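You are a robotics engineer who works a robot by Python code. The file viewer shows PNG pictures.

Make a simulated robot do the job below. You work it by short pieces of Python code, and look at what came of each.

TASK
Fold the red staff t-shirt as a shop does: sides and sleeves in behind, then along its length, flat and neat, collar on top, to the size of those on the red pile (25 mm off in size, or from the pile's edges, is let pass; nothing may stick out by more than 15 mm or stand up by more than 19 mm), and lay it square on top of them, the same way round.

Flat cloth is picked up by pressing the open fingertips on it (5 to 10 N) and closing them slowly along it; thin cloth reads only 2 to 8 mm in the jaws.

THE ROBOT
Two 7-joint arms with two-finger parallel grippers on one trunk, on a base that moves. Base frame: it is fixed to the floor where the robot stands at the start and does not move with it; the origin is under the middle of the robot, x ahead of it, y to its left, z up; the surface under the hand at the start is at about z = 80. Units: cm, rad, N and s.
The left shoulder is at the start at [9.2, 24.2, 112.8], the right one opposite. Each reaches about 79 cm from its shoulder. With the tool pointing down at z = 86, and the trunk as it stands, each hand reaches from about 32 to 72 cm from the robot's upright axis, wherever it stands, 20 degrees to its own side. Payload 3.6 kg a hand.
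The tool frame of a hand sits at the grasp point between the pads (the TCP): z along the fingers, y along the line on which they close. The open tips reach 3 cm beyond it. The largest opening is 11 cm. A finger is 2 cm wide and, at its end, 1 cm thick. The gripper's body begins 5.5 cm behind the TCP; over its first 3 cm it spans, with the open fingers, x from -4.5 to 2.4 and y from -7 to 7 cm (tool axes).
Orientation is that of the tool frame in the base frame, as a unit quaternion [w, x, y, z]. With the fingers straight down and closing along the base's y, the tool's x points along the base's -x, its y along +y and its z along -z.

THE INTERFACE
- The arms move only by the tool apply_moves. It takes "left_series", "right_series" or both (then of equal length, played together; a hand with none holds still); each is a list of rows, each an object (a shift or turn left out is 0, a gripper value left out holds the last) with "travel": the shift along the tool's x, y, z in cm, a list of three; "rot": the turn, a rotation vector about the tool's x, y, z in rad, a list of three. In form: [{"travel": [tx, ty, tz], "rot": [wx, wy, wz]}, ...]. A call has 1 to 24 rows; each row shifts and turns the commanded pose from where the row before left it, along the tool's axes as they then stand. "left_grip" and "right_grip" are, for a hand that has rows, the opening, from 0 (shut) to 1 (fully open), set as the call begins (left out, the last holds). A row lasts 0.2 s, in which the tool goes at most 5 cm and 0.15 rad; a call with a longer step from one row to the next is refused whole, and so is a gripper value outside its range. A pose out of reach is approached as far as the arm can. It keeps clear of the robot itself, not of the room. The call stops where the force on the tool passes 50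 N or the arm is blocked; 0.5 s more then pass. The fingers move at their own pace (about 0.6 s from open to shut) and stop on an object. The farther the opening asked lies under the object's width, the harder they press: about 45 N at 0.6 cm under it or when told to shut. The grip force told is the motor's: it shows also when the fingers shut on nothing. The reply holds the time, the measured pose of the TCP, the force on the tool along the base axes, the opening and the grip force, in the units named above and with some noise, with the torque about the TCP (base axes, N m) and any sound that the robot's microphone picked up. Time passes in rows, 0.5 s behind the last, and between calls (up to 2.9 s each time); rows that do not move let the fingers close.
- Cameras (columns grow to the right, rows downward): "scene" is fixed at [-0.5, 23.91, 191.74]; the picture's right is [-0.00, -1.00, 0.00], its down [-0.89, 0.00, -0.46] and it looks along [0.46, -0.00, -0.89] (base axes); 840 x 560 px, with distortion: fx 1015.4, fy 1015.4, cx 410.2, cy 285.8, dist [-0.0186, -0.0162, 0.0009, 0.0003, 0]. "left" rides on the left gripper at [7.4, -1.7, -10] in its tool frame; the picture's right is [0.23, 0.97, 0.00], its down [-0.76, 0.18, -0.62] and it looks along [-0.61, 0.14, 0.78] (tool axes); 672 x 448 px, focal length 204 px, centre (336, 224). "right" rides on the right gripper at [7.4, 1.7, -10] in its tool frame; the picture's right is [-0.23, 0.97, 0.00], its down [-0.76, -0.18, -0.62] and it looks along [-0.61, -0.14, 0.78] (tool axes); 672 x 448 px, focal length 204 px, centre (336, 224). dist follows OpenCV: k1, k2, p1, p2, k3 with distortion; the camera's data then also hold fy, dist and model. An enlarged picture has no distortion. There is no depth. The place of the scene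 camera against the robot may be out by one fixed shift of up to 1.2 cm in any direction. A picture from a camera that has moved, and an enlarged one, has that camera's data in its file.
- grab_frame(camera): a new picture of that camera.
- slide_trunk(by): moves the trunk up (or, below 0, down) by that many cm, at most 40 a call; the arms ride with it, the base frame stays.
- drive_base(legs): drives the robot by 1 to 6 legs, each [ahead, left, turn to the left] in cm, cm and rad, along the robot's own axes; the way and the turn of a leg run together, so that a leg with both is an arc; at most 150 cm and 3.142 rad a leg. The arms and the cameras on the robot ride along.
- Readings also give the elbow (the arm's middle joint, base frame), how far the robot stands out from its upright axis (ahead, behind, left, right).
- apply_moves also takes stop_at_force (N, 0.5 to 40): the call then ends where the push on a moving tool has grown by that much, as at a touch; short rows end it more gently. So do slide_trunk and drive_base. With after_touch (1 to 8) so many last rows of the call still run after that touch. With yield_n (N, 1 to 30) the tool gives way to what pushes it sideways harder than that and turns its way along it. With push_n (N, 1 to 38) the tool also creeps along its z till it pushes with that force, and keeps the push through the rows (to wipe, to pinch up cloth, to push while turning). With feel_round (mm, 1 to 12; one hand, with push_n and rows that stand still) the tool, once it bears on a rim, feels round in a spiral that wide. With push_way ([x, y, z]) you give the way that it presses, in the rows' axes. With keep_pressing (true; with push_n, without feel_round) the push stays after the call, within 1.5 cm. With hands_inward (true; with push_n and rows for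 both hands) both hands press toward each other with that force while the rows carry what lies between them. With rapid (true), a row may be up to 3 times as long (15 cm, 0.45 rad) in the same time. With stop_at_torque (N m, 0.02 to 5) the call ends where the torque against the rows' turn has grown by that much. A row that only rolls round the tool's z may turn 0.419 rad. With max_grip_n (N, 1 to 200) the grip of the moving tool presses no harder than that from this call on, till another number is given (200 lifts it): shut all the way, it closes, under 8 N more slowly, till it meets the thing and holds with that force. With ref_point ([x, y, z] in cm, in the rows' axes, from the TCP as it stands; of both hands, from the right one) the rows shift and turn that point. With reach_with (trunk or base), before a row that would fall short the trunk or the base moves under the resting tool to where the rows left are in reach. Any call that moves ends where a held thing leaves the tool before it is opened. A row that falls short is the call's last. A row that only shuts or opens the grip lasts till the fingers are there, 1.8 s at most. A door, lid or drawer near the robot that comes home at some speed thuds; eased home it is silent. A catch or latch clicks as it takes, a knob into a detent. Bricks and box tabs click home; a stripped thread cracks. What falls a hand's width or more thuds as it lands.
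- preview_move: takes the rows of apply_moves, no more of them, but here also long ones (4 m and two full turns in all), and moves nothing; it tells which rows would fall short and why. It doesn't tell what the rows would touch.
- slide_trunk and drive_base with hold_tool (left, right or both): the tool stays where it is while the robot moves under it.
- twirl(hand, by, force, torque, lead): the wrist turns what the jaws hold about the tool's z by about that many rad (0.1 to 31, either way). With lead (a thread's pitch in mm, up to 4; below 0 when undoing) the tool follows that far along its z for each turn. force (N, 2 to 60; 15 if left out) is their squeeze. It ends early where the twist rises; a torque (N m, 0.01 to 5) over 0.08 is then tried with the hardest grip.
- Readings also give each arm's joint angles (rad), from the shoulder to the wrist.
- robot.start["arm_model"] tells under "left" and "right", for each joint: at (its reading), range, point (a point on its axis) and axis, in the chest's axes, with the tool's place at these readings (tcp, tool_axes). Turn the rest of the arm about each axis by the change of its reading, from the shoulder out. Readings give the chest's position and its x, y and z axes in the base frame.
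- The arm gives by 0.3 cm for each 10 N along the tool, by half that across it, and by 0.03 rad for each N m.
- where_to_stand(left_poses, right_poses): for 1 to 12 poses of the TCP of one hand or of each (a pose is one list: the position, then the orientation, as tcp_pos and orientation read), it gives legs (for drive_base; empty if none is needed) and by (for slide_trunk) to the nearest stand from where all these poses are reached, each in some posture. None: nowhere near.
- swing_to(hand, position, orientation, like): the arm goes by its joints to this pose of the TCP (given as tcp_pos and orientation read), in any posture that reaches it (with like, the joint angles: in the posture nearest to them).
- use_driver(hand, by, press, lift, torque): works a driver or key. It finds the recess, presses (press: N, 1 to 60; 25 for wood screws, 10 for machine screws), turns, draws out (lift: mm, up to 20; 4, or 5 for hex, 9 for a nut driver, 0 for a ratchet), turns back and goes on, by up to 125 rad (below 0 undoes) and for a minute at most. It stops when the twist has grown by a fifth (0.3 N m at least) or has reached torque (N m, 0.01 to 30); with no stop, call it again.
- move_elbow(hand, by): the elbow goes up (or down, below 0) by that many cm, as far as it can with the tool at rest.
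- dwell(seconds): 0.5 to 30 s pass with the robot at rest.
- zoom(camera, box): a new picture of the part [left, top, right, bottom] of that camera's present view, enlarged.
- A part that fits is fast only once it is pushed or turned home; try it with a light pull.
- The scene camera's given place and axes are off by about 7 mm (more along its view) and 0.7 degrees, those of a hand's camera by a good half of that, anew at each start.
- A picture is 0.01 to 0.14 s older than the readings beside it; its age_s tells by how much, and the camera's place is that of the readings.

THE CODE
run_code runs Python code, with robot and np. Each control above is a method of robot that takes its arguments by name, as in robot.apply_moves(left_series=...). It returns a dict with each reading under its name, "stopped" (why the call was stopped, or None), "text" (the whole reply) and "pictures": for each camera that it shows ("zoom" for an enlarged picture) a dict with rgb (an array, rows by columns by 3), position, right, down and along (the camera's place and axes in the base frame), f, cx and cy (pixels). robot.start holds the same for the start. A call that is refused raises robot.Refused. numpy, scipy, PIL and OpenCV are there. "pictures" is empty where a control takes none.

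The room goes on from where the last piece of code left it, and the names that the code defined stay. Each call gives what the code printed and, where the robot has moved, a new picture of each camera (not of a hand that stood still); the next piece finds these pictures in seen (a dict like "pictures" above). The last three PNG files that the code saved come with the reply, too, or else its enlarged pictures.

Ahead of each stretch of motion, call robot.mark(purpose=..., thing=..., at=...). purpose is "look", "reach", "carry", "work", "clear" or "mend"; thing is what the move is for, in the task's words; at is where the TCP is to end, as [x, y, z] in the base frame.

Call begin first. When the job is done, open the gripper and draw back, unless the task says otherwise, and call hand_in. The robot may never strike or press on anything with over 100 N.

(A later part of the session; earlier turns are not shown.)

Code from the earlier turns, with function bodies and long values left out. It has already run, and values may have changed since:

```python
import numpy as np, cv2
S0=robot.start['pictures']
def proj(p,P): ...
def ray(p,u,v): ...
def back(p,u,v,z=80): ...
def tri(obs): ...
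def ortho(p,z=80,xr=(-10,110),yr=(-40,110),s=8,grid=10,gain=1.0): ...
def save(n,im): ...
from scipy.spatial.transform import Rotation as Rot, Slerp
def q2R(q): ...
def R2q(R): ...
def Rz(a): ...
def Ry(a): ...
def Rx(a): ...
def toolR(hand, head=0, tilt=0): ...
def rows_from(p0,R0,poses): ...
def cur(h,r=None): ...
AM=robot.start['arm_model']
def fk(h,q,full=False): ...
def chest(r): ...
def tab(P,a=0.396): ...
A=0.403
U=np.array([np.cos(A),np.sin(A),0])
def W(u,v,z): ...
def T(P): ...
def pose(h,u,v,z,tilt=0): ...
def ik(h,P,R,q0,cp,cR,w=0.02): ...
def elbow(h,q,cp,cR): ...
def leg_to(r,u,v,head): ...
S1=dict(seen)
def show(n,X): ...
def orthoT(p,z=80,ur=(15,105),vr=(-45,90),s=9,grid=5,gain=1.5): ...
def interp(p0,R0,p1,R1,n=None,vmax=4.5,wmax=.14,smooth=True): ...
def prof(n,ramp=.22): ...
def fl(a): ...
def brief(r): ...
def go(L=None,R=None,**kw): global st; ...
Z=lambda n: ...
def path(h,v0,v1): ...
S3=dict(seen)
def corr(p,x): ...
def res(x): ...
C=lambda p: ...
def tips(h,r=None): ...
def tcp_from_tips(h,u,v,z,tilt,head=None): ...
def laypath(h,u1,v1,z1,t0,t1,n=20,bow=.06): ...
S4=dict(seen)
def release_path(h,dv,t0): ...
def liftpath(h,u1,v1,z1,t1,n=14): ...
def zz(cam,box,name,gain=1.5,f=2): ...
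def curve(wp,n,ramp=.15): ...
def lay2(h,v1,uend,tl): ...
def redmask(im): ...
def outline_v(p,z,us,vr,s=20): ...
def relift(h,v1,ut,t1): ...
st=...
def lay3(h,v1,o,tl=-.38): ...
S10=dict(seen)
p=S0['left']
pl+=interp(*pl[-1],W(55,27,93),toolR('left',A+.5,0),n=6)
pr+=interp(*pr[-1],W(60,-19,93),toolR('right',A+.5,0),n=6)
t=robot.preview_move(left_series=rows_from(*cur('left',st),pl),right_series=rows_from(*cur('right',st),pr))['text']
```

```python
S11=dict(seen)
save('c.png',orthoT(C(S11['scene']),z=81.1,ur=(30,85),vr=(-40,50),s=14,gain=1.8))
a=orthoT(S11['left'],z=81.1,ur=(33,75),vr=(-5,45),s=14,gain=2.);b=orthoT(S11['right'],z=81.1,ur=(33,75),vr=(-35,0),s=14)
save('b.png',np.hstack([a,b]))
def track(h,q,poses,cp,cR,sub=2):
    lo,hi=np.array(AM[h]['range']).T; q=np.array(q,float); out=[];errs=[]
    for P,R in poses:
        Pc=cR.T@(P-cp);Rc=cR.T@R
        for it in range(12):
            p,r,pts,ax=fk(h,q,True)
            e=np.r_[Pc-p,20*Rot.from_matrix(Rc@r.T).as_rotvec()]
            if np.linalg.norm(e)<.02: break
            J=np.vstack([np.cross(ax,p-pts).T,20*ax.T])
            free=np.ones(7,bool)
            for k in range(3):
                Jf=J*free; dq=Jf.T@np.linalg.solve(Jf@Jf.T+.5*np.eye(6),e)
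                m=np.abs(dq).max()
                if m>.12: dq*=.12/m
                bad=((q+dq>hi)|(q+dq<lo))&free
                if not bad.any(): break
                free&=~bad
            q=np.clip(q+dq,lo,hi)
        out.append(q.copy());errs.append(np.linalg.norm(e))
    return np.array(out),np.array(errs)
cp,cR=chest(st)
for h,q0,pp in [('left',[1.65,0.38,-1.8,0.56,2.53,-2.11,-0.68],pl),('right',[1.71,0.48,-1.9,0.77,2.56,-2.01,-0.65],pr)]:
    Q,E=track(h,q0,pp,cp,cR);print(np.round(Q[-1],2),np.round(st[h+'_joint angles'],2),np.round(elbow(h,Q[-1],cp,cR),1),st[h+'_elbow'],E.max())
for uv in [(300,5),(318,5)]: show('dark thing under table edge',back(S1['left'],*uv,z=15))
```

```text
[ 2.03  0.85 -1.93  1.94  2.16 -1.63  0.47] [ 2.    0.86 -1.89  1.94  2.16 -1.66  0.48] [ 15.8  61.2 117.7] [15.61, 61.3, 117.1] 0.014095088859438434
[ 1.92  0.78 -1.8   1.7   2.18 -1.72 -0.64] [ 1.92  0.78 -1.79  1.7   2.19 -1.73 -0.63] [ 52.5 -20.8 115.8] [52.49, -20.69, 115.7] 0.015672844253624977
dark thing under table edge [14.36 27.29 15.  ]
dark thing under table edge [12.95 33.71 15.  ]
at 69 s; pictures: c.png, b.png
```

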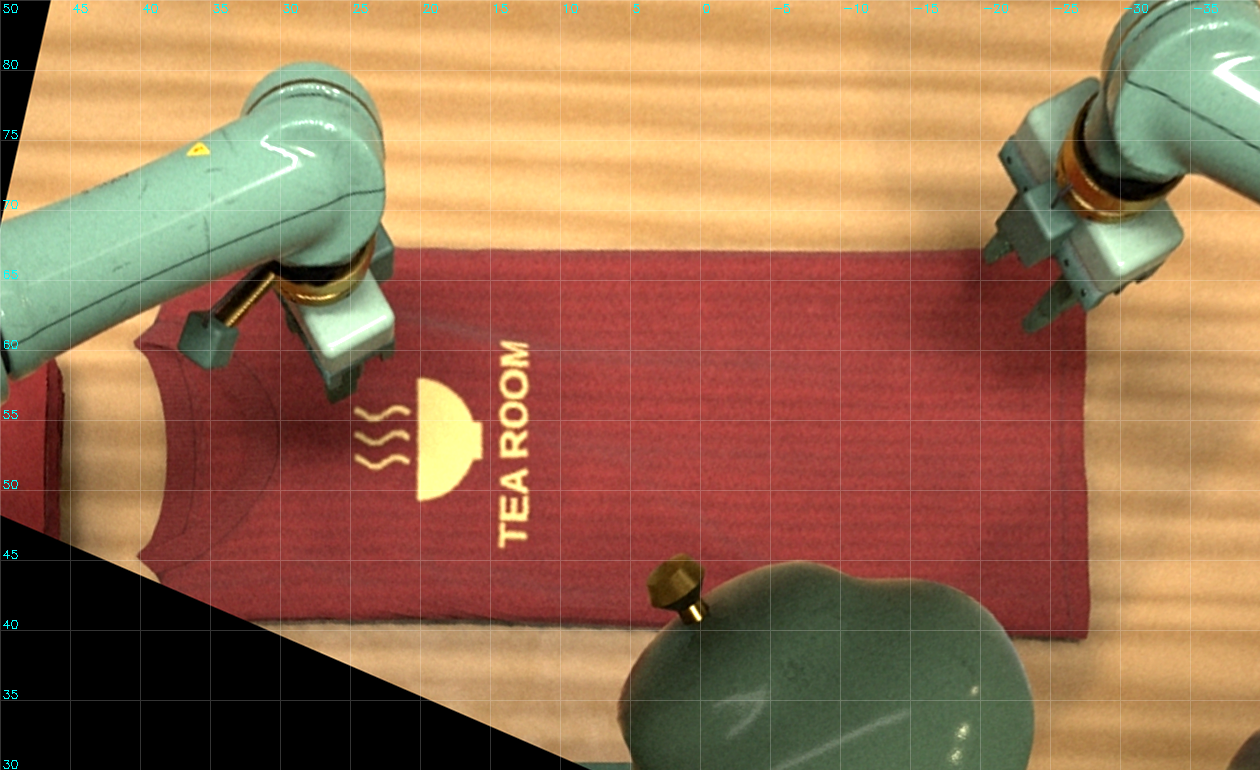

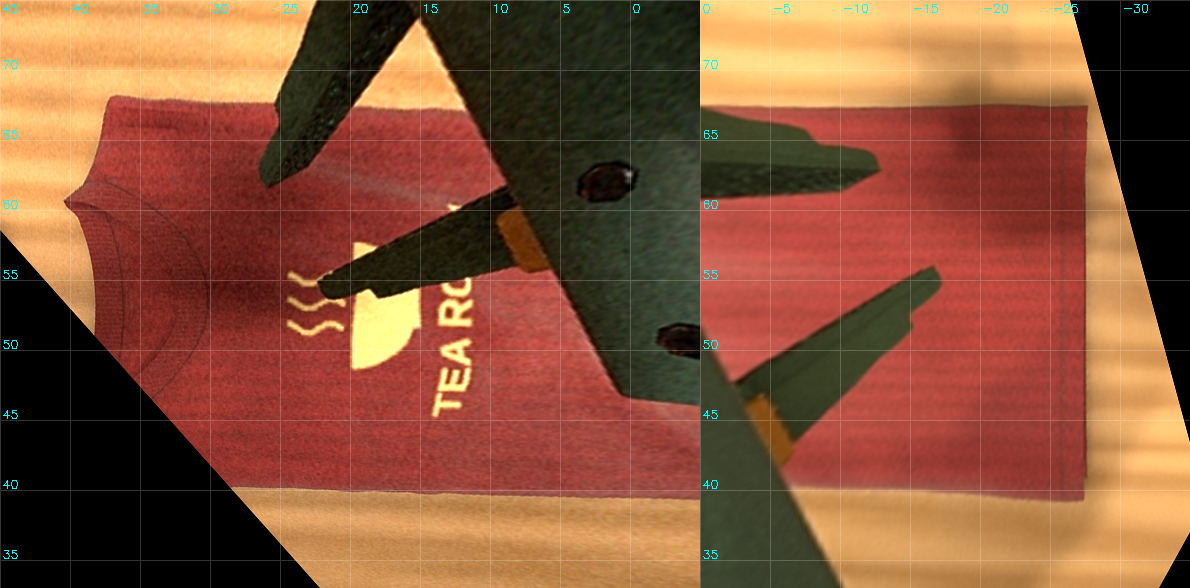

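```python
def chest_at(u,v,head,x=7.2,z=113.25,pitch=.2026):
    th=A+head; return W(u,v,0)+np.array([x*np.cos(th),x*np.sin(th),z]),Rz(th)@Ry(pitch)
def pair(u,v,z,vh,tilt,half=10.0):
    # ridge middle at (u,v), tips at z; vh: way the collar half faces (0 = +u), left hand on the left of it
    d=np.array([-np.sin(vh),np.cos(vh)])
    return (tcp_from_tips('left',u+half*d[0],v+half*d[1],z,tilt,A+vh),tcp_from_tips('right',u-half*d[0],v-half*d[1],z,tilt,A+vh))
def segd(a,b,c,d):
    t=np.linspace(0,1,8)[:,None]; P=a+(b-a)*t;Q=c+(d-c)*t
    return np.linalg.norm(P[:,None]-Q[None],axis=-1).min()
def armpts(h,q,cp,cR):
    P,R,pts,_=fk(h,q,True); return (cR@np.vstack([pts,P]).T).T+cp
def sim(qL,qR,pp,cp,cR):
    QL,EL=track('left',qL,[p[0] for p in pp],cp,cR);QR,ER=track('right',qR,[p[1] for p in pp],cp,cR)
    dmin=99;vmax=-99
    for a,b in zip(QL,QR):
        l=armpts('left',a,cp,cR);r=armpts('right',b,cp,cR)
        dmin=min(dmin,segd(l[3],l[5],r[3],r[5]),segd(l[5],l[7],r[3],r[5]),segd(l[3],l[5],r[5],r[7]))
        vmax=max(vmax,T(l[3])[1])
    return QL,QR,max(EL.max(),0),ER.max(),dmin,vmax
H=np.pi/2
qL0=st['left_joint angles'];qR0=st['right_joint angles'];cp0,cR0=chest(st)
for ub,vb,hd in [(7.1,4.4,0),(7,8,.2),(7,6,.35),(6,4,.5),(7,14,.15),(5,0,.7)]:
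    cp,cR=chest_at(ub,vb,hd)
    # hands ride with the base
    def ride(h):
        p,R=cur(h,st); M=cR@cR0.T; return M@(p-cp0)+cp,M@R
    g=pair(53.7,4,80.8,H,0)
    ap=list(zip(interp(*ride('left'),*g[0],n=12),interp(*ride('right'),*g[1],n=12)))
    QL,QR,eL,eR,d,_=sim(qL0,qR0,ap,cp,cR)
    l1=[pair(53.7,*w[1:3],H,w[3]) for w in curve([(0,4,80.8,0),(0,14,91,.1),(0,23,102,.25)],8)]
    QL1,QR1,eL1,eR1,d1,_=sim(QL[-1],QR[-1],l1,cp,cR)
    l2=[pair(*w) for w in curve([(53.7,23,102,H,.25),(53.7,27,110,H,.3),(53.7,28,116,H-.15,.35),(54,27,121.5,.5,.55)],10)]
    QL2,QR2,eL2,eR2,d2,_=sim(QL1[-1],QR1[-1],l2,cp,cR)
    print((ub,vb,hd),np.round([eL,eR,d,eL1,eR1,d1,eL2,eR2,d2],1));print('   ',np.round(QL[-1],2),np.round(QR[-1],2));print('   ',np.round(QL1[-1],2),np.round(QR1[-1],2));print('   ',np.round(QL2[-1],2),np.round(QR2[-1],2))
```

```text
(7.1, 4.4, 0) [ 0.   0.  16.4  0.   1.5 14.7  3.4  4.5 15.5]
    [ 1.92  0.11 -2.05  1.96  1.89 -1.29  2.19] [ 1.6   0.08 -1.64  1.11  1.98 -1.71 -1.57]
    [ 2.58  0.61 -2.05  2.24  2.63 -1.78  1.94] [ 2.   -0.38 -1.62  0.55  2.46 -1.71 -1.67]
    [ 2.75  1.02 -1.7   2.07  2.77 -2.49  0.86] [ 2.62 -0.12 -1.79  1.15  2.52 -1.48 -0.38]
(7, 8, 0.2) [ 0.   0.  17.9  0.   0.  18.   2.6  0.  17.2]
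    [ 1.89 -0.22 -1.99  1.65  2.03 -1.32  2.  ] [ 1.63  0.53 -1.68  1.52  1.95 -1.66 -1.44]
    [ 2.46  0.26 -1.91  1.99  2.63 -1.77  1.87] [ 1.94  0.1  -1.49  1.1   2.33 -1.81 -1.36]
    [ 2.7   0.68 -1.73  1.92  2.55 -2.1   0.61] [ 2.55  0.28 -1.69  1.53  2.37 -1.67 -0.1 ]
(7, 6, 0.35) [ 0.   0.  18.8  0.   0.  18.9  2.1  0.  18.5]
    [ 1.87 -0.32 -1.97  1.55  2.06 -1.35  1.87] [ 1.64  0.72 -1.71  1.67  1.94 -1.62 -1.34]
    [ 2.41  0.15 -1.86  1.86  2.61 -1.79  1.76] [ 1.96  0.3  -1.53  1.28  2.33 -1.77 -1.25]
    [ 2.43  0.55 -1.45  1.79  2.49 -2.25  0.62] [ 2.62  0.4  -1.76  1.63  2.39 -1.7   0.01]
(6, 4, 0.5) [ 0.   0.  19.2  0.   0.  19.2  0.2  0.  19. ]
    [ 1.74 -0.4  -1.88  1.4   2.03 -1.52  1.75] [ 1.65  0.91 -1.73  1.75  1.92 -1.59 -1.3 ]
    [ 2.28  0.03 -1.75  1.69  2.58 -1.94  1.7 ] [ 1.98  0.49 -1.56  1.39  2.32 -1.76 -1.19]
    [ 2.26  0.36 -1.28  1.61  2.38 -2.32  0.52] [ 2.66  0.53 -1.82  1.7   2.39 -1.76  0.09]
(7, 14, 0.15) [ 0.   0.  17.1  0.   0.  17.3  3.7  0.  17.5]
    [ 1.88 -0.35 -1.99  1.48  2.1  -1.33  2.01] [ 1.62  0.61 -1.67  1.55  1.95 -1.66 -1.54]
    [ 2.44  0.14 -1.87  1.91  2.68 -1.77  1.97] [ 1.95  0.21 -1.5   1.24  2.36 -1.8  -1.38]
    [ 2.71  0.57 -1.7   1.92  2.62 -2.13  0.78] [ 2.57  0.4  -1.69  1.64  2.38 -1.64 -0.16]
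(5, 0, 0.7) [ 2.1  0.  20.8  1.4  0.  19.6  0.   0.  19.4]
    [ 1.29 -0.4  -1.51  1.33  1.75 -2.04  1.69] [ 1.67  1.13 -1.77  1.84  1.91 -1.56 -1.25]
    [ 1.97 -0.13 -1.44  1.44  2.52 -2.42  1.8 ] [ 2.01  0.71 -1.6   1.48  2.31 -1.76 -1.12]
    [ 1.94 -0.03 -0.8   1.31  2.25 -2.84  0.56] [ 2.71  0.67 -1.89  1.75  2.4  -1.88  0.22]
at 69 s; pictures: none, as the robot has not moved
```

```python
robot.mark(purpose='reach',thing='red staff t-shirt (middle of its length)',at=fl(W(44,4,84)))
lg=leg_to(st,7,6.5,A+.3);print(lg)
st=robot.drive_base(legs=[lg],hold_tool='left');brief(st)
gl=(W(44.0,4.0,93),toolR('left',A+H,0));gr=(W(63.3,4.0,93),toolR('right',A+H,0))
pl=interp(*cur('left',st),*gl,n=12);pr=interp(*cur('right',st),*gr,n=12)
t=robot.preview_move(left_series=rows_from(*cur('left',st),pl),right_series=rows_from(*cur('right',st),pr))['text'];print(t)
if t.startswith('every'):
    go(pl,pr,left_grip=6.5/11,right_grip=6.5/11)
```

```text
[0.1774431925148337, 1.6648009693123373, 0.30100000000000005]
left uvz [55.43 26.34 93.03] zaxis [ 0.004  0.002 -1.   ] xaxis [-0.466  0.885 -0.001] F [ 0.2  0.2 -0.1] w 4.25 g 0.2 q [ 1.92  0.33 -1.79  1.57  2.21 -1.68  0.35]
right uvz [64.5  -1.33 93.04] zaxis [-0.001 -0.002 -1.   ] xaxis [ 0.706 -0.708  0.   ] F [0.  0.1 0. ] w 4.25 g 0.0 q [ 1.92  0.78 -1.79  1.7   2.19 -1.73 -0.63]
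t 71.7 stopped None chest [ 13.9   8.1 113.3] base [3.64, 8.4, 0.69]
every row is in reach
left uvz [43.91  4.02 93.02] zaxis [ 0.002  0.002 -1.   ] xaxis [-1.     0.    -0.002] F [ 0.1  0.2 -0.1] w 6.55 g 0.0 q [ 2.18 -0.24 -1.92  1.67  2.33 -1.31  1.83]
right uvz [63.26  4.04 93.08] zaxis [-0.004  0.001 -1.   ] xaxis [ 1.     0.002 -0.004] F [0.2 0.3 0.3] w 6.55 g 0.1 q [ 1.81  0.65 -1.65  1.66  2.18 -1.83 -1.27]
t 74.6 stopped None chest [ 13.9   8.1 113.3] base [3.64, 8.4, 0.69]
["left joints allow a turn about the tool's z of: [5.585, -1.571]", "right joints allow a turn about the tool's z of: [4.712, -2.269]"]
at 75 s; pictures: scene, right, left
```

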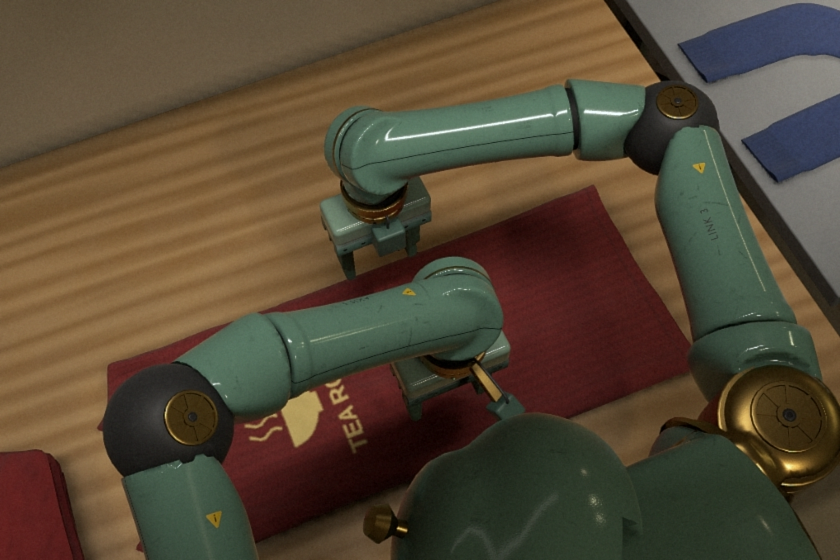

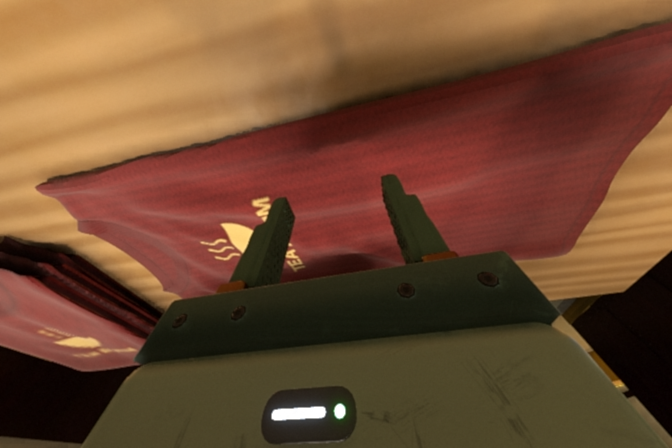

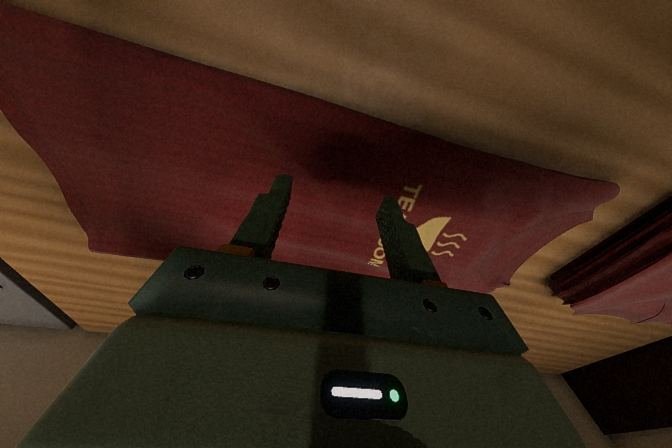

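```python
S12=dict(seen)
zl=zz('left',[255,150,480,300],'a.png',2.5);zr_=zz('right',[190,150,415,300],'b.png',1.4)
ims=[orthoT(p,z=81.3,ur=(36,70),vr=(-2,28),s=15,gain=g,grid=2) for p,g in [(zl,2.4),(zr_,1.4),(C(S11['scene']),1.7)]]
save('c.png',np.hstack(ims))
```

```text
at 75 s; pictures: a.png, b.png, c.png
```

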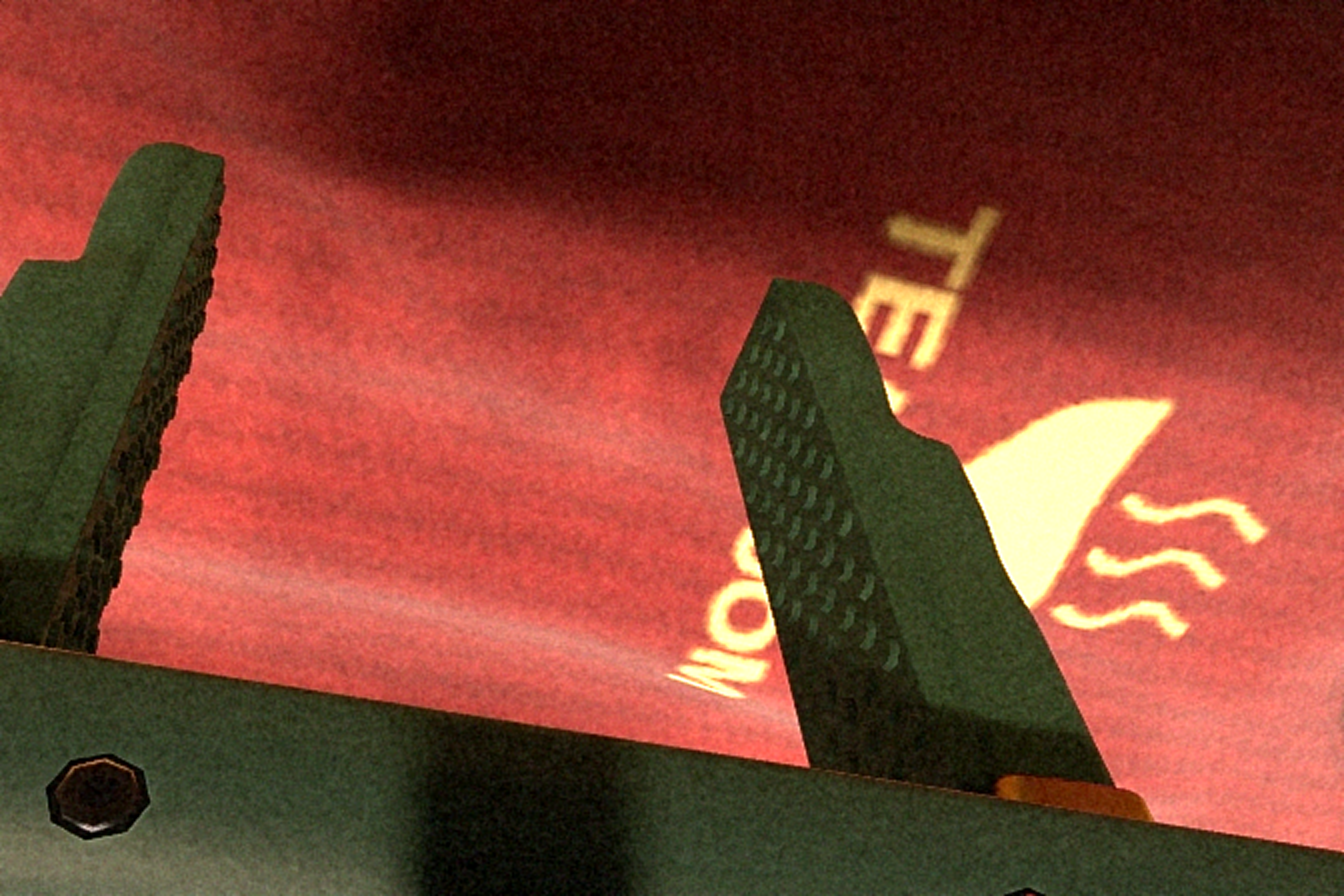

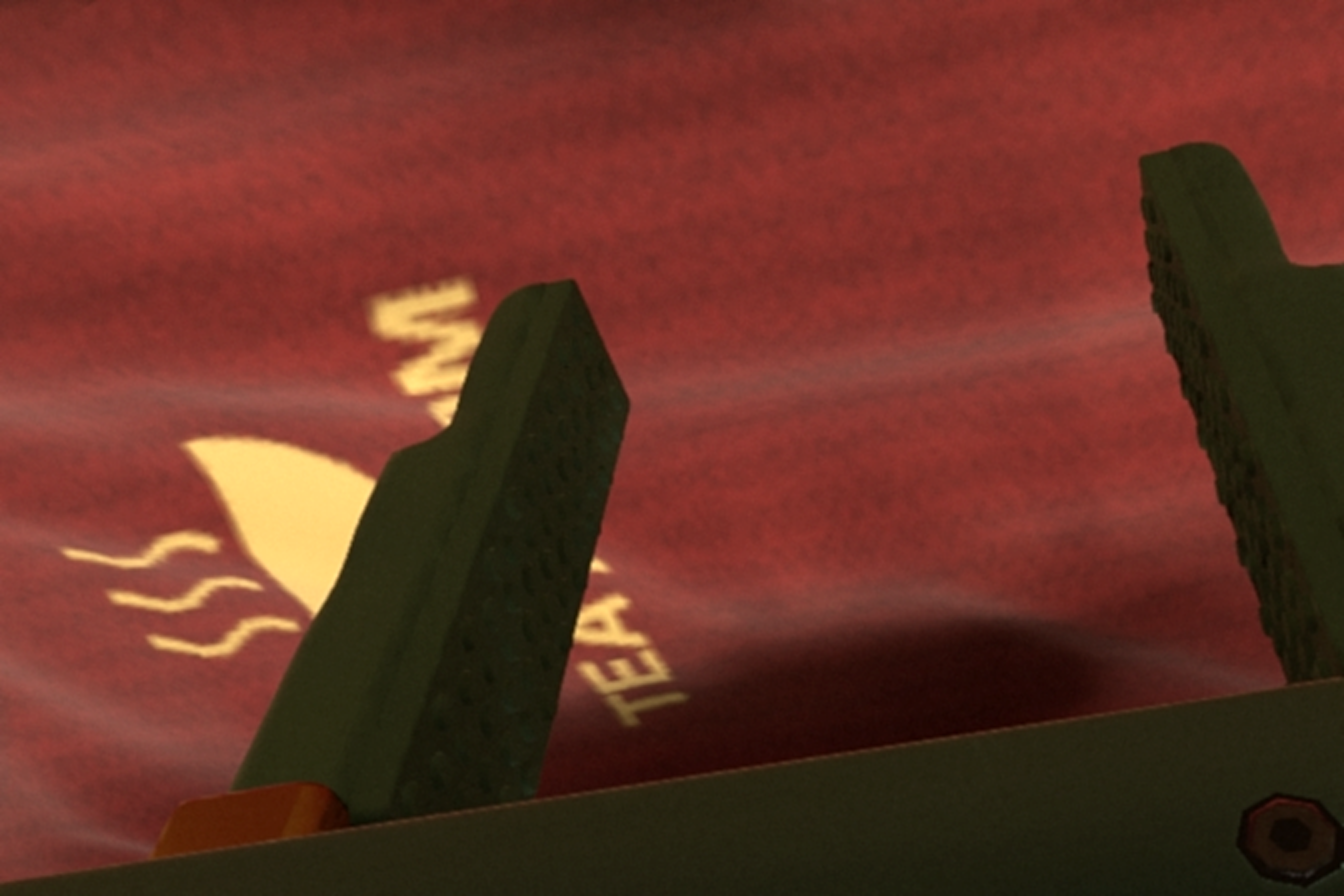

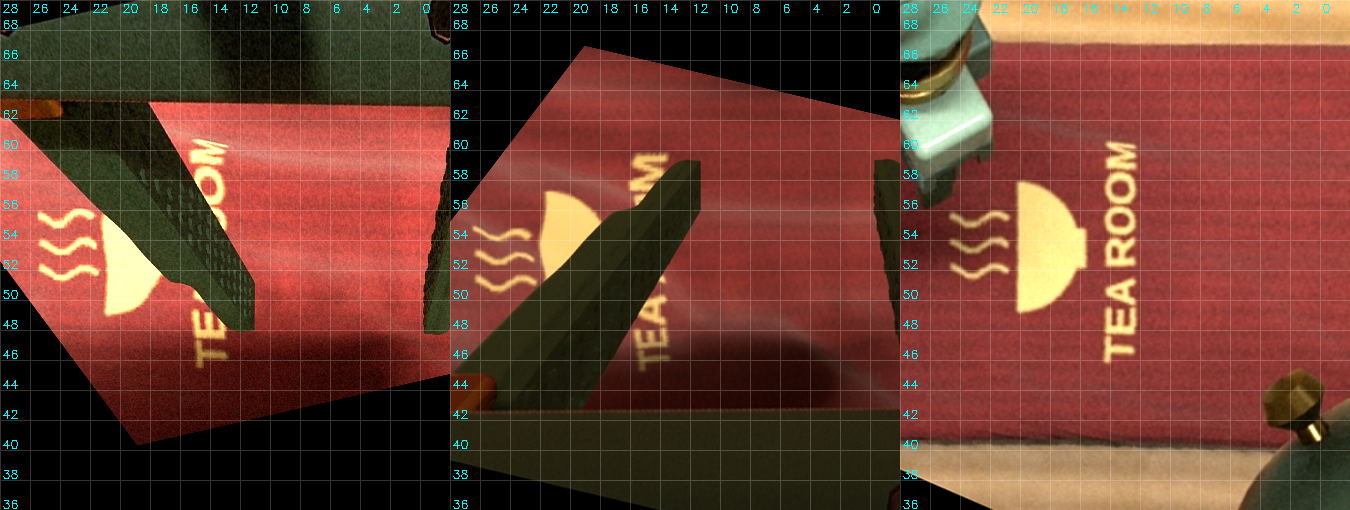

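```python
def in_tool(h,p,uv,zt=3.0,r=None):
    P,R=cur(h,r or st); o,d=ray(p,*uv); o=R.T@(o-P); d=R.T@d; return o+d*(zt-o[2])/d[2]
for h,p,uvs in [('left',zl,[(224,156),(773,279),(721,402)]),('right',zr_,[(1140,157),(574,279),(630,403)])]:
    print(h,[np.round(in_tool(h,p,(u/2,v/2)),2) for u,v in uvs],st[h+'_width'])
F={'T top near':((1001,212),(625,727)),'T foot':((890,228),(686,700)),'M far top':((742,698),(368,302)),'M far foot':((668,675),(470,281)),'steam near end':((1262,535),(150,640)),'steam mid end':((1220,580),(110,597)),'steam far end':((1182,631),(64,551)),'steam near start':((1126,501),(298,627)),'steam far start':((1056,612),(215,545))}
for k,(a,b) in F.items():
    X,e=tri([(zl,a[0]/2,a[1]/2),(zr_,b[0]/2,b[1]/2)]); z=X[2]
    print(k,np.round(T(X),2),'L',np.round(T(back(zl,a[0]/2,a[1]/2,z)),2),'R',np.round(T(back(zr_,b[0]/2,b[1]/2,z)),2))
a=orthoT(S12['left'],z=81.1,ur=(33,75),vr=(-35,65),s=12,gain=2.2);b=orthoT(S12['right'],z=81.1,ur=(33,75),vr=(-35,65),s=12,gain=1.3)
save('b.png',np.vstack([a,b]))
```

```text
left [array([ 0.63, -3.3 ,  3.  ]), array([0.5 , 3.51, 3.  ]), array([-1.45,  3.53,  3.  ])] 6.55
right [array([0.61, 3.31, 3.  ]), array([ 0.59, -3.62,  3.  ]), array([-1.36, -3.62,  3.  ])] 6.55
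T top near [45.5  15.08 81.45] L [45.45 14.84 81.45] R [45.38 15.32 81.45]
T foot [46.28 13.03 81.52] L [46.24 12.81 81.52] R [46.18 13.25 81.52]
M far top [60.1  15.01 81.98] L [59.97 14.74 81.98] R [60.04 15.28 81.98]
M far foot [59.94 12.92 81.71] L [59.82 12.66 81.71] R [59.89 13.19 81.71]
steam near end [52.01 25.41 81.69] L [51.85 24.97 81.69] R [51.82 25.85 81.69]
steam mid end [53.64 25.4  81.68] L [53.44 24.9  81.68] R [53.45 25.91 81.68]
steam far end [55.39 25.36 81.83] L [55.17 24.88 81.83] R [55.22 25.85 81.83]
steam near start [51.64 21.44 81.8 ] L [51.52 21.1  81.8 ] R [51.49 21.78 81.8 ]
steam far start [55.05 21.39 82.26] L [54.86 20.98 82.26] R [54.9  21.8  82.26]
at 75 s; pictures: b.png
```

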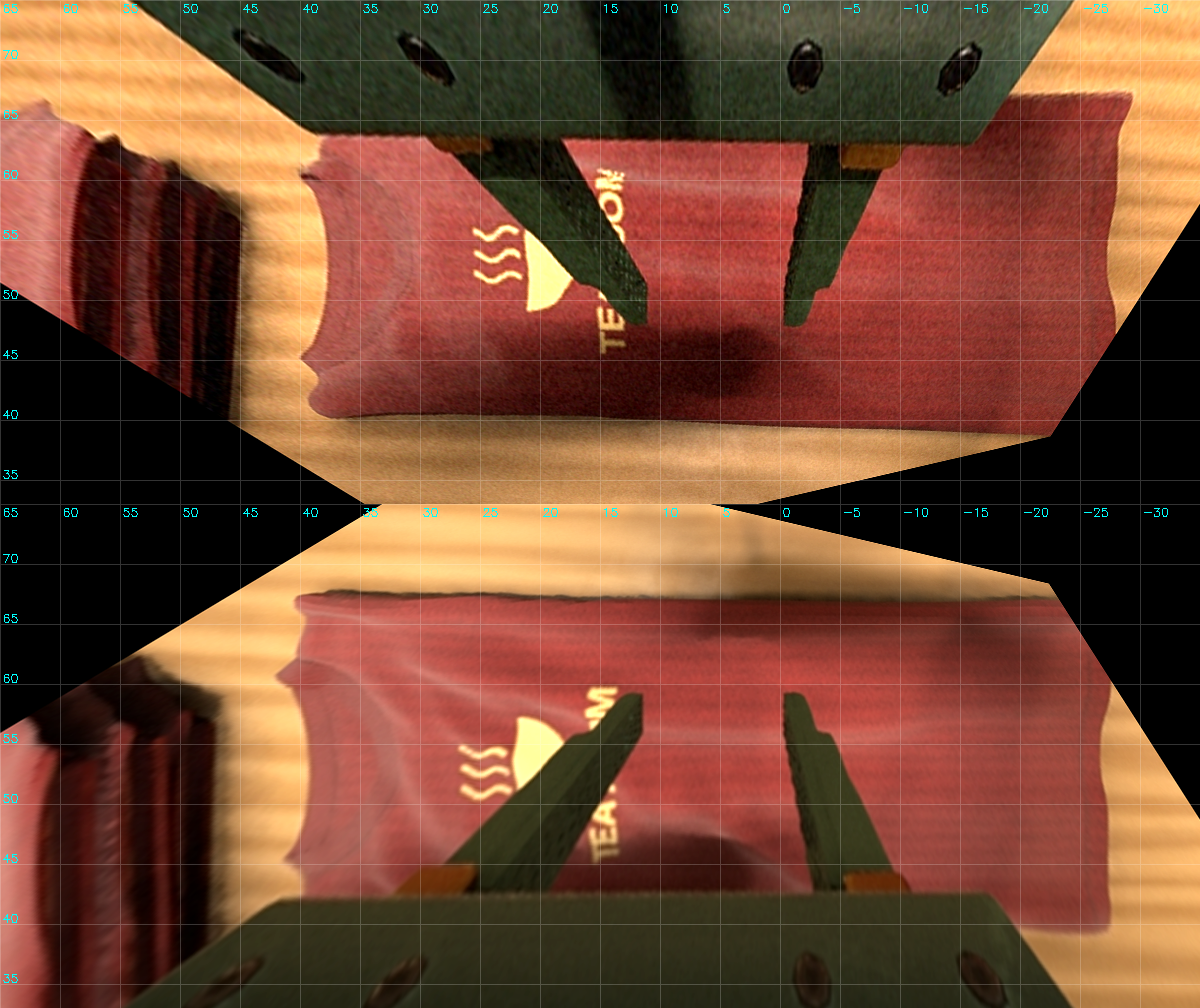

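```python
RLh=toolR('left',A+H,0);RRh=toolR('right',A+H,0)
robot.mark(purpose='reach',thing='red staff t-shirt (middle of its length)',at=fl(W(43.7,4.3,83.9)))
go(interp(*cur('left',st),W(43.7,4.3,85.2),RLh,n=5),interp(*cur('right',st),W(63.3,4.3,85.1),RRh,n=5))
go(interp(*cur('left',st),W(43.7,4.3,82.9),RLh,n=6,smooth=False),interp(*cur('right',st),W(63.3,4.3,82.8),RRh,n=6,smooth=False),stop_at_force=3)
st=robot.apply_moves(left_series=Z(7),right_series=Z(7),push_n=8); brief(st)
fz=[st[h+'_ft_force'][2] for h in ['left','right']]
if min(fz)>5:
    robot.mark(purpose='work',thing='red staff t-shirt (pinch the cross fold line)',at=fl(W(43.7,4.3,83.9)))
    st=robot.apply_moves(left_series=Z(12),right_series=Z(12),push_n=8,left_grip=0,right_grip=0,max_grip_n=7); brief(st)
    zz('right',[230,105,450,252],'a.png');zz('left',[230,105,450,252],'b.png',2.5);
```

```text
left uvz [43.74  4.28 85.16] zaxis [-0.004  0.001 -1.   ] xaxis [-1.     0.002  0.004] F [ 0.2  0.2 -0.1] w 6.55 g 0.1 q [ 1.99 -0.27 -2.02  1.64  2.12 -1.24  1.87]
right uvz [63.36  4.24 85.03] zaxis [-0.004 -0.001 -1.   ] xaxis [ 1.    -0.    -0.004] F [0.  0.1 0.2] w 6.55 g 0.1 q [ 1.64  0.62 -1.66  1.61  1.97 -1.7  -1.34]
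t 76.0 stopped None chest [ 13.9   8.1 113.3] base [3.64, 8.4, 0.69]
["left joints allow a turn about the tool's z of: [5.236, -1.222]", "right joints allow a turn about the tool's z of: [4.712, -1.745]"]
left uvz [43.73  4.27 83.83] zaxis [-0.004  0.001 -1.   ] xaxis [-1.     0.002  0.004] F [0.2 0.1 0.9] w 6.51 g 0.0 q [ 1.92 -0.26 -2.01  1.63  2.06 -1.29  1.9 ]
right uvz [63.34  4.29 83.91] zaxis [ 0.005 -0.005 -1.   ] xaxis [ 1.    -0.002  0.005] F [-0.6 -0.1  2.1] w 6.55 g 0.1 q [ 1.61  0.61 -1.66  1.61  1.94 -1.68 -1.34]
t 77.6 stopped stopped in row 5 (right hand): the force on the tool changed by as much as was asked; the commanded pose now lies on the row's line, as far along as the tool got chest [ 13.9   8.1 113.2] base [3.64, 8.4, 0.69]
["left joints allow a turn about the tool's z of: [5.236, -1.222]", "right joints allow a turn about the tool's z of: [4.712, -1.745]", "stopped in row 5 (right hand): the force on the tool changed by as much as was asked; the commanded pose now lies on the row's line, as far along as the tool got"]
left uvz [43.71  4.29 83.69] zaxis [-0.    -0.002 -1.   ] xaxis [-1.     0.002  0.   ] F [-0.2  1.1  6.3] w 6.51 g 0.1 q [ 1.91 -0.26 -2.01  1.63  2.05 -1.28  1.9 ]
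right uvz [63.34  4.32 83.72] zaxis [ 0.007 -0.004 -1.   ] xaxis [ 1.    -0.002  0.007] F [-1.1 -0.5  8.3] w 6.51 g 0.0 q [ 1.61  0.61 -1.66  1.6   1.93 -1.68 -1.34]
t 79.2 stopped None chest [ 13.9   8.1 113.2] base [3.64, 8.4, 0.69]
["left joints allow a turn about the tool's z of: [5.236, -1.222]", "right joints allow a turn about the tool's z of: [4.712, -1.745]"]
left uvz [43.66  4.26 83.7 ] zaxis [ 0.002 -0.009 -1.   ] xaxis [-1.     0.    -0.002] F [ 1.  -0.7  8.2] w 1.25 g 4.7 q [ 1.91 -0.26 -2.01  1.64  2.04 -1.28  1.9 ]
right uvz [63.31  4.24 83.74] zaxis [ 0.008 -0.002 -1.   ] xaxis [ 1.    -0.     0.008] F [ 0.3 -2.   8.2] w 1.44 g 4.8 q [ 1.61  0.62 -1.65  1.61  1.93 -1.68 -1.34]
t 85.8 stopped None chest [ 13.9   8.1 113.2] base [3.64, 8.4, 0.69]
["left joints allow a turn about the tool's z of: [5.236, -1.222]", "right joints allow a turn about the tool's z of: [4.712, -1.745]"]
at 86 s; pictures: scene, right, left, a.png, b.png
```

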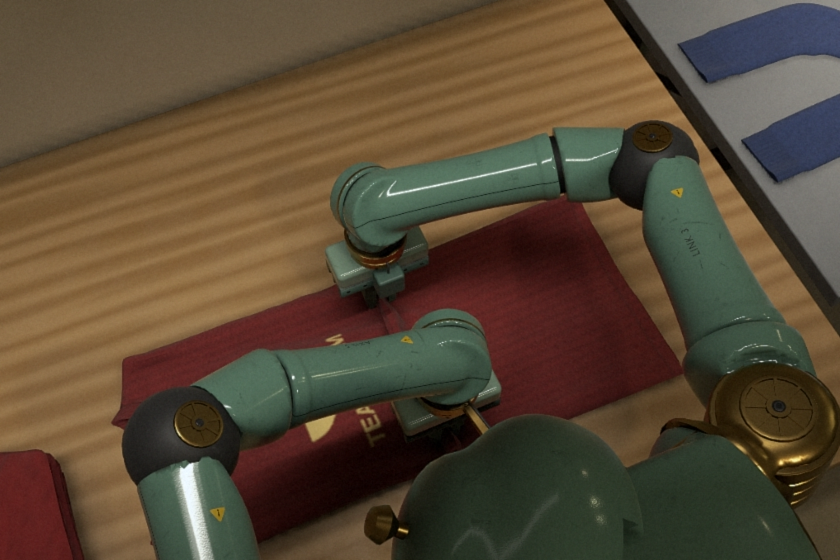

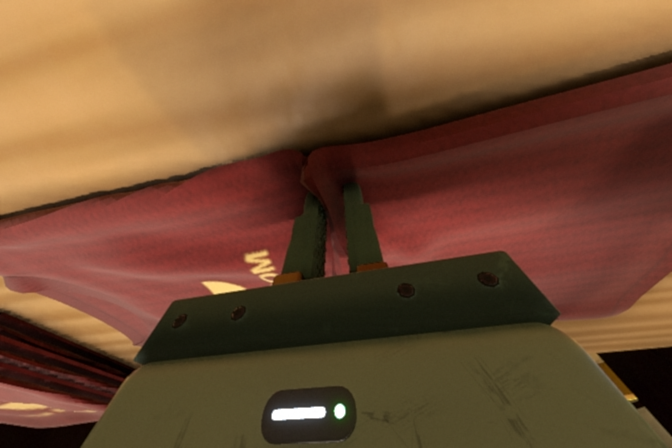

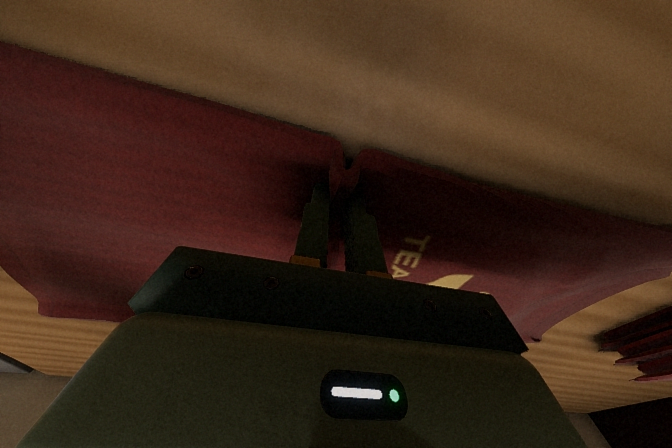

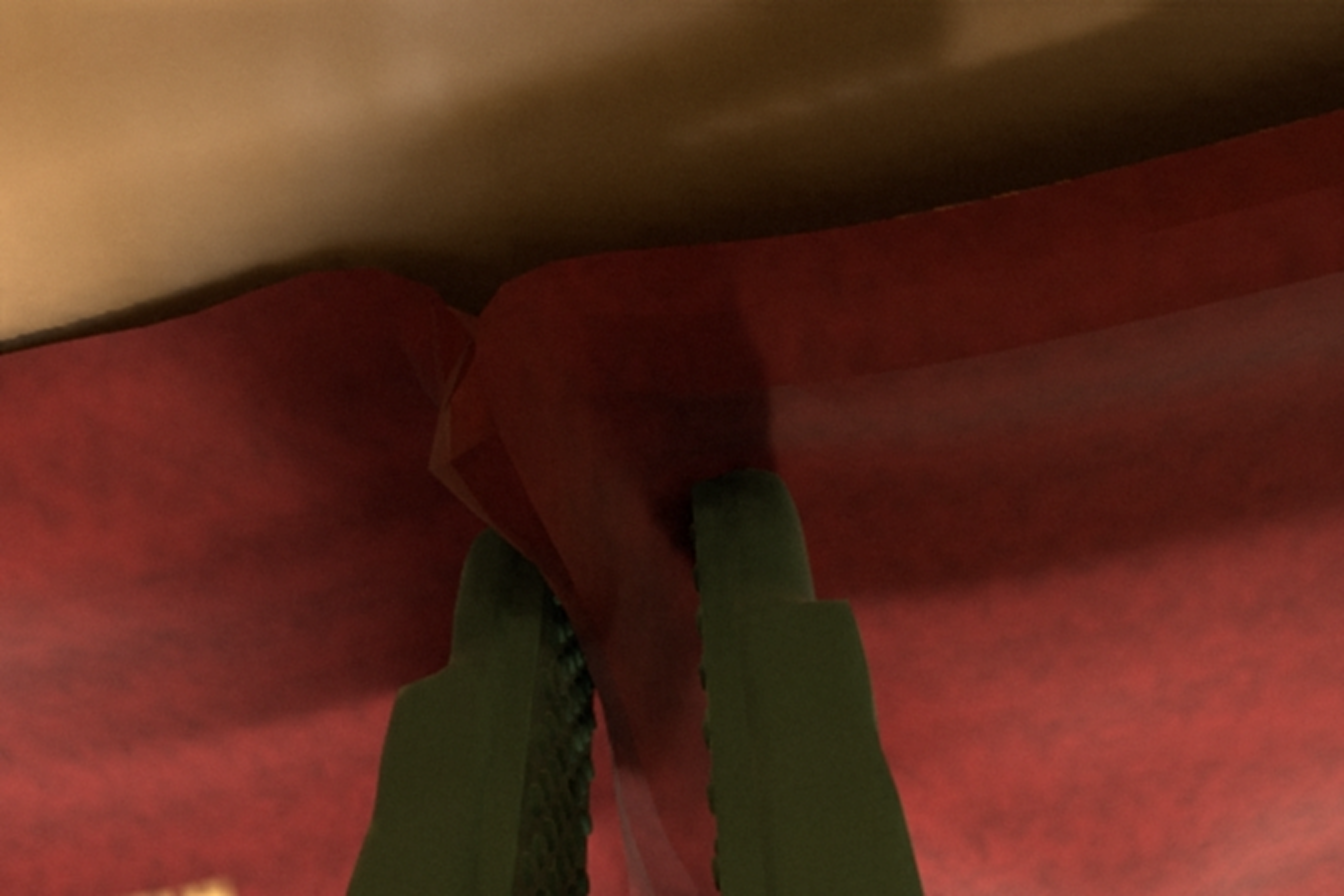

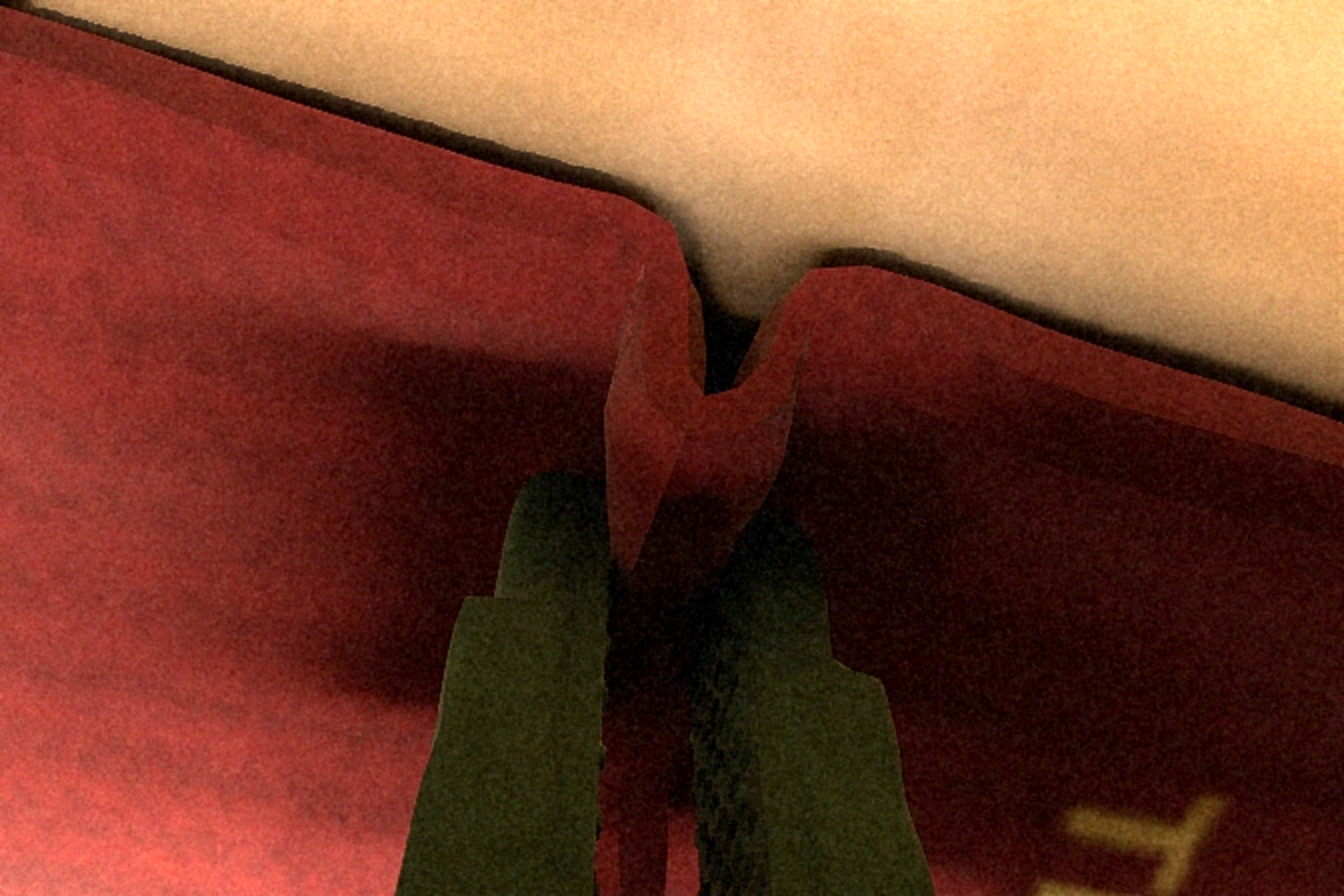

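```python
st=robot.apply_moves(left_series=Z(4),right_series=Z(4),left_grip=0,right_grip=0,max_grip_n=30); brief(st)
zz('right',[230,105,450,252],'a.png',1.8);zz('left',[230,105,450,252],'b.png',3.0);
cp,cR=chest(st)
l1=[pair(53.5,*w[1:3],H,w[3],9.85) for w in curve([(0,4.3,80.8,0),(0,6,84,0),(0,14,92,.1),(0,23,102,.22)],10)]
QL1,QR1,eL1,eR1,d1,_=sim(st['left_joint angles'],st['right_joint angles'],l1,cp,cR);print(eL1,eR1,d1,np.round(QL1[-1],2),np.round(QR1[-1],2))
print(robot.preview_move(left_series=rows_from(*cur('left',st),[p[0] for p in l1]),right_series=rows_from(*cur('right',st),[p[1] for p in l1]))['text'])
# after trunk +15 (assumed upright)
hd=st['robot x, y, heading'][2]-A; bt=T(np.r_[st['robot x, y, heading'][:2],0])
for xx,pt in [(0.2,0),(3.7,.1)]:
    cp2,cR2=chest_at(bt[0],bt[1],hd,xx,128.2,pt)
    QL2,QR2,eL2,eR2,d2,_=sim(QL1[-1],QR1[-1],[pair(53.5,23,117,H,.22,9.85)],cp2,cR2);print(xx,eL2,eR2,d2,np.round(QL2[-1],2),np.round(QR2[-1],2))
```

```text
left uvz [43.69  4.27 83.7 ] zaxis [ 0.    -0.008 -1.   ] xaxis [-1.  0. -0.] F [ 1.  -1.1  8.4] w 0.66 g 36.9 q [ 1.91 -0.26 -2.01  1.63  2.05 -1.28  1.9 ]
right uvz [63.33  4.31 83.8 ] zaxis [ 0.01 -0.   -1.  ] xaxis [ 1.   -0.    0.01] F [-1.2 -0.3  8.2] w 0.66 g 35.7 q [ 1.61  0.62 -1.65  1.61  1.92 -1.67 -1.34]
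t 86.8 stopped None chest [ 13.9   8.1 113.2] base [3.64, 8.4, 0.69]
["left joints allow a turn about the tool's z of: [5.236, -1.222]", "right joints allow a turn about the tool's z of: [4.712, -1.745]"]
0.01875736515045482 0.018090729035075886 18.349594275770897 [ 2.45  0.24 -1.9   1.94  2.61 -1.73  1.75] [ 1.94  0.17 -1.49  1.16  2.33 -1.85 -1.26]
every row is in reach
0.2 0.0001674629944288216 0.007955630327775248 13.854623243474057 [ 2.18  0.18 -1.98  1.67  2.59 -1.77  1.56] [ 1.73 -0.12 -1.48  0.44  2.34 -1.92 -1.65]
3.7 0.010729093234115231 0.005743026141935485 16.973773331483404 [ 2.31  0.21 -1.94  1.8   2.6  -1.75  1.65] [ 1.83  0.08 -1.49  0.89  2.34 -1.87 -1.42]
at 87 s; pictures: scene, right, left, a.png, b.png
```

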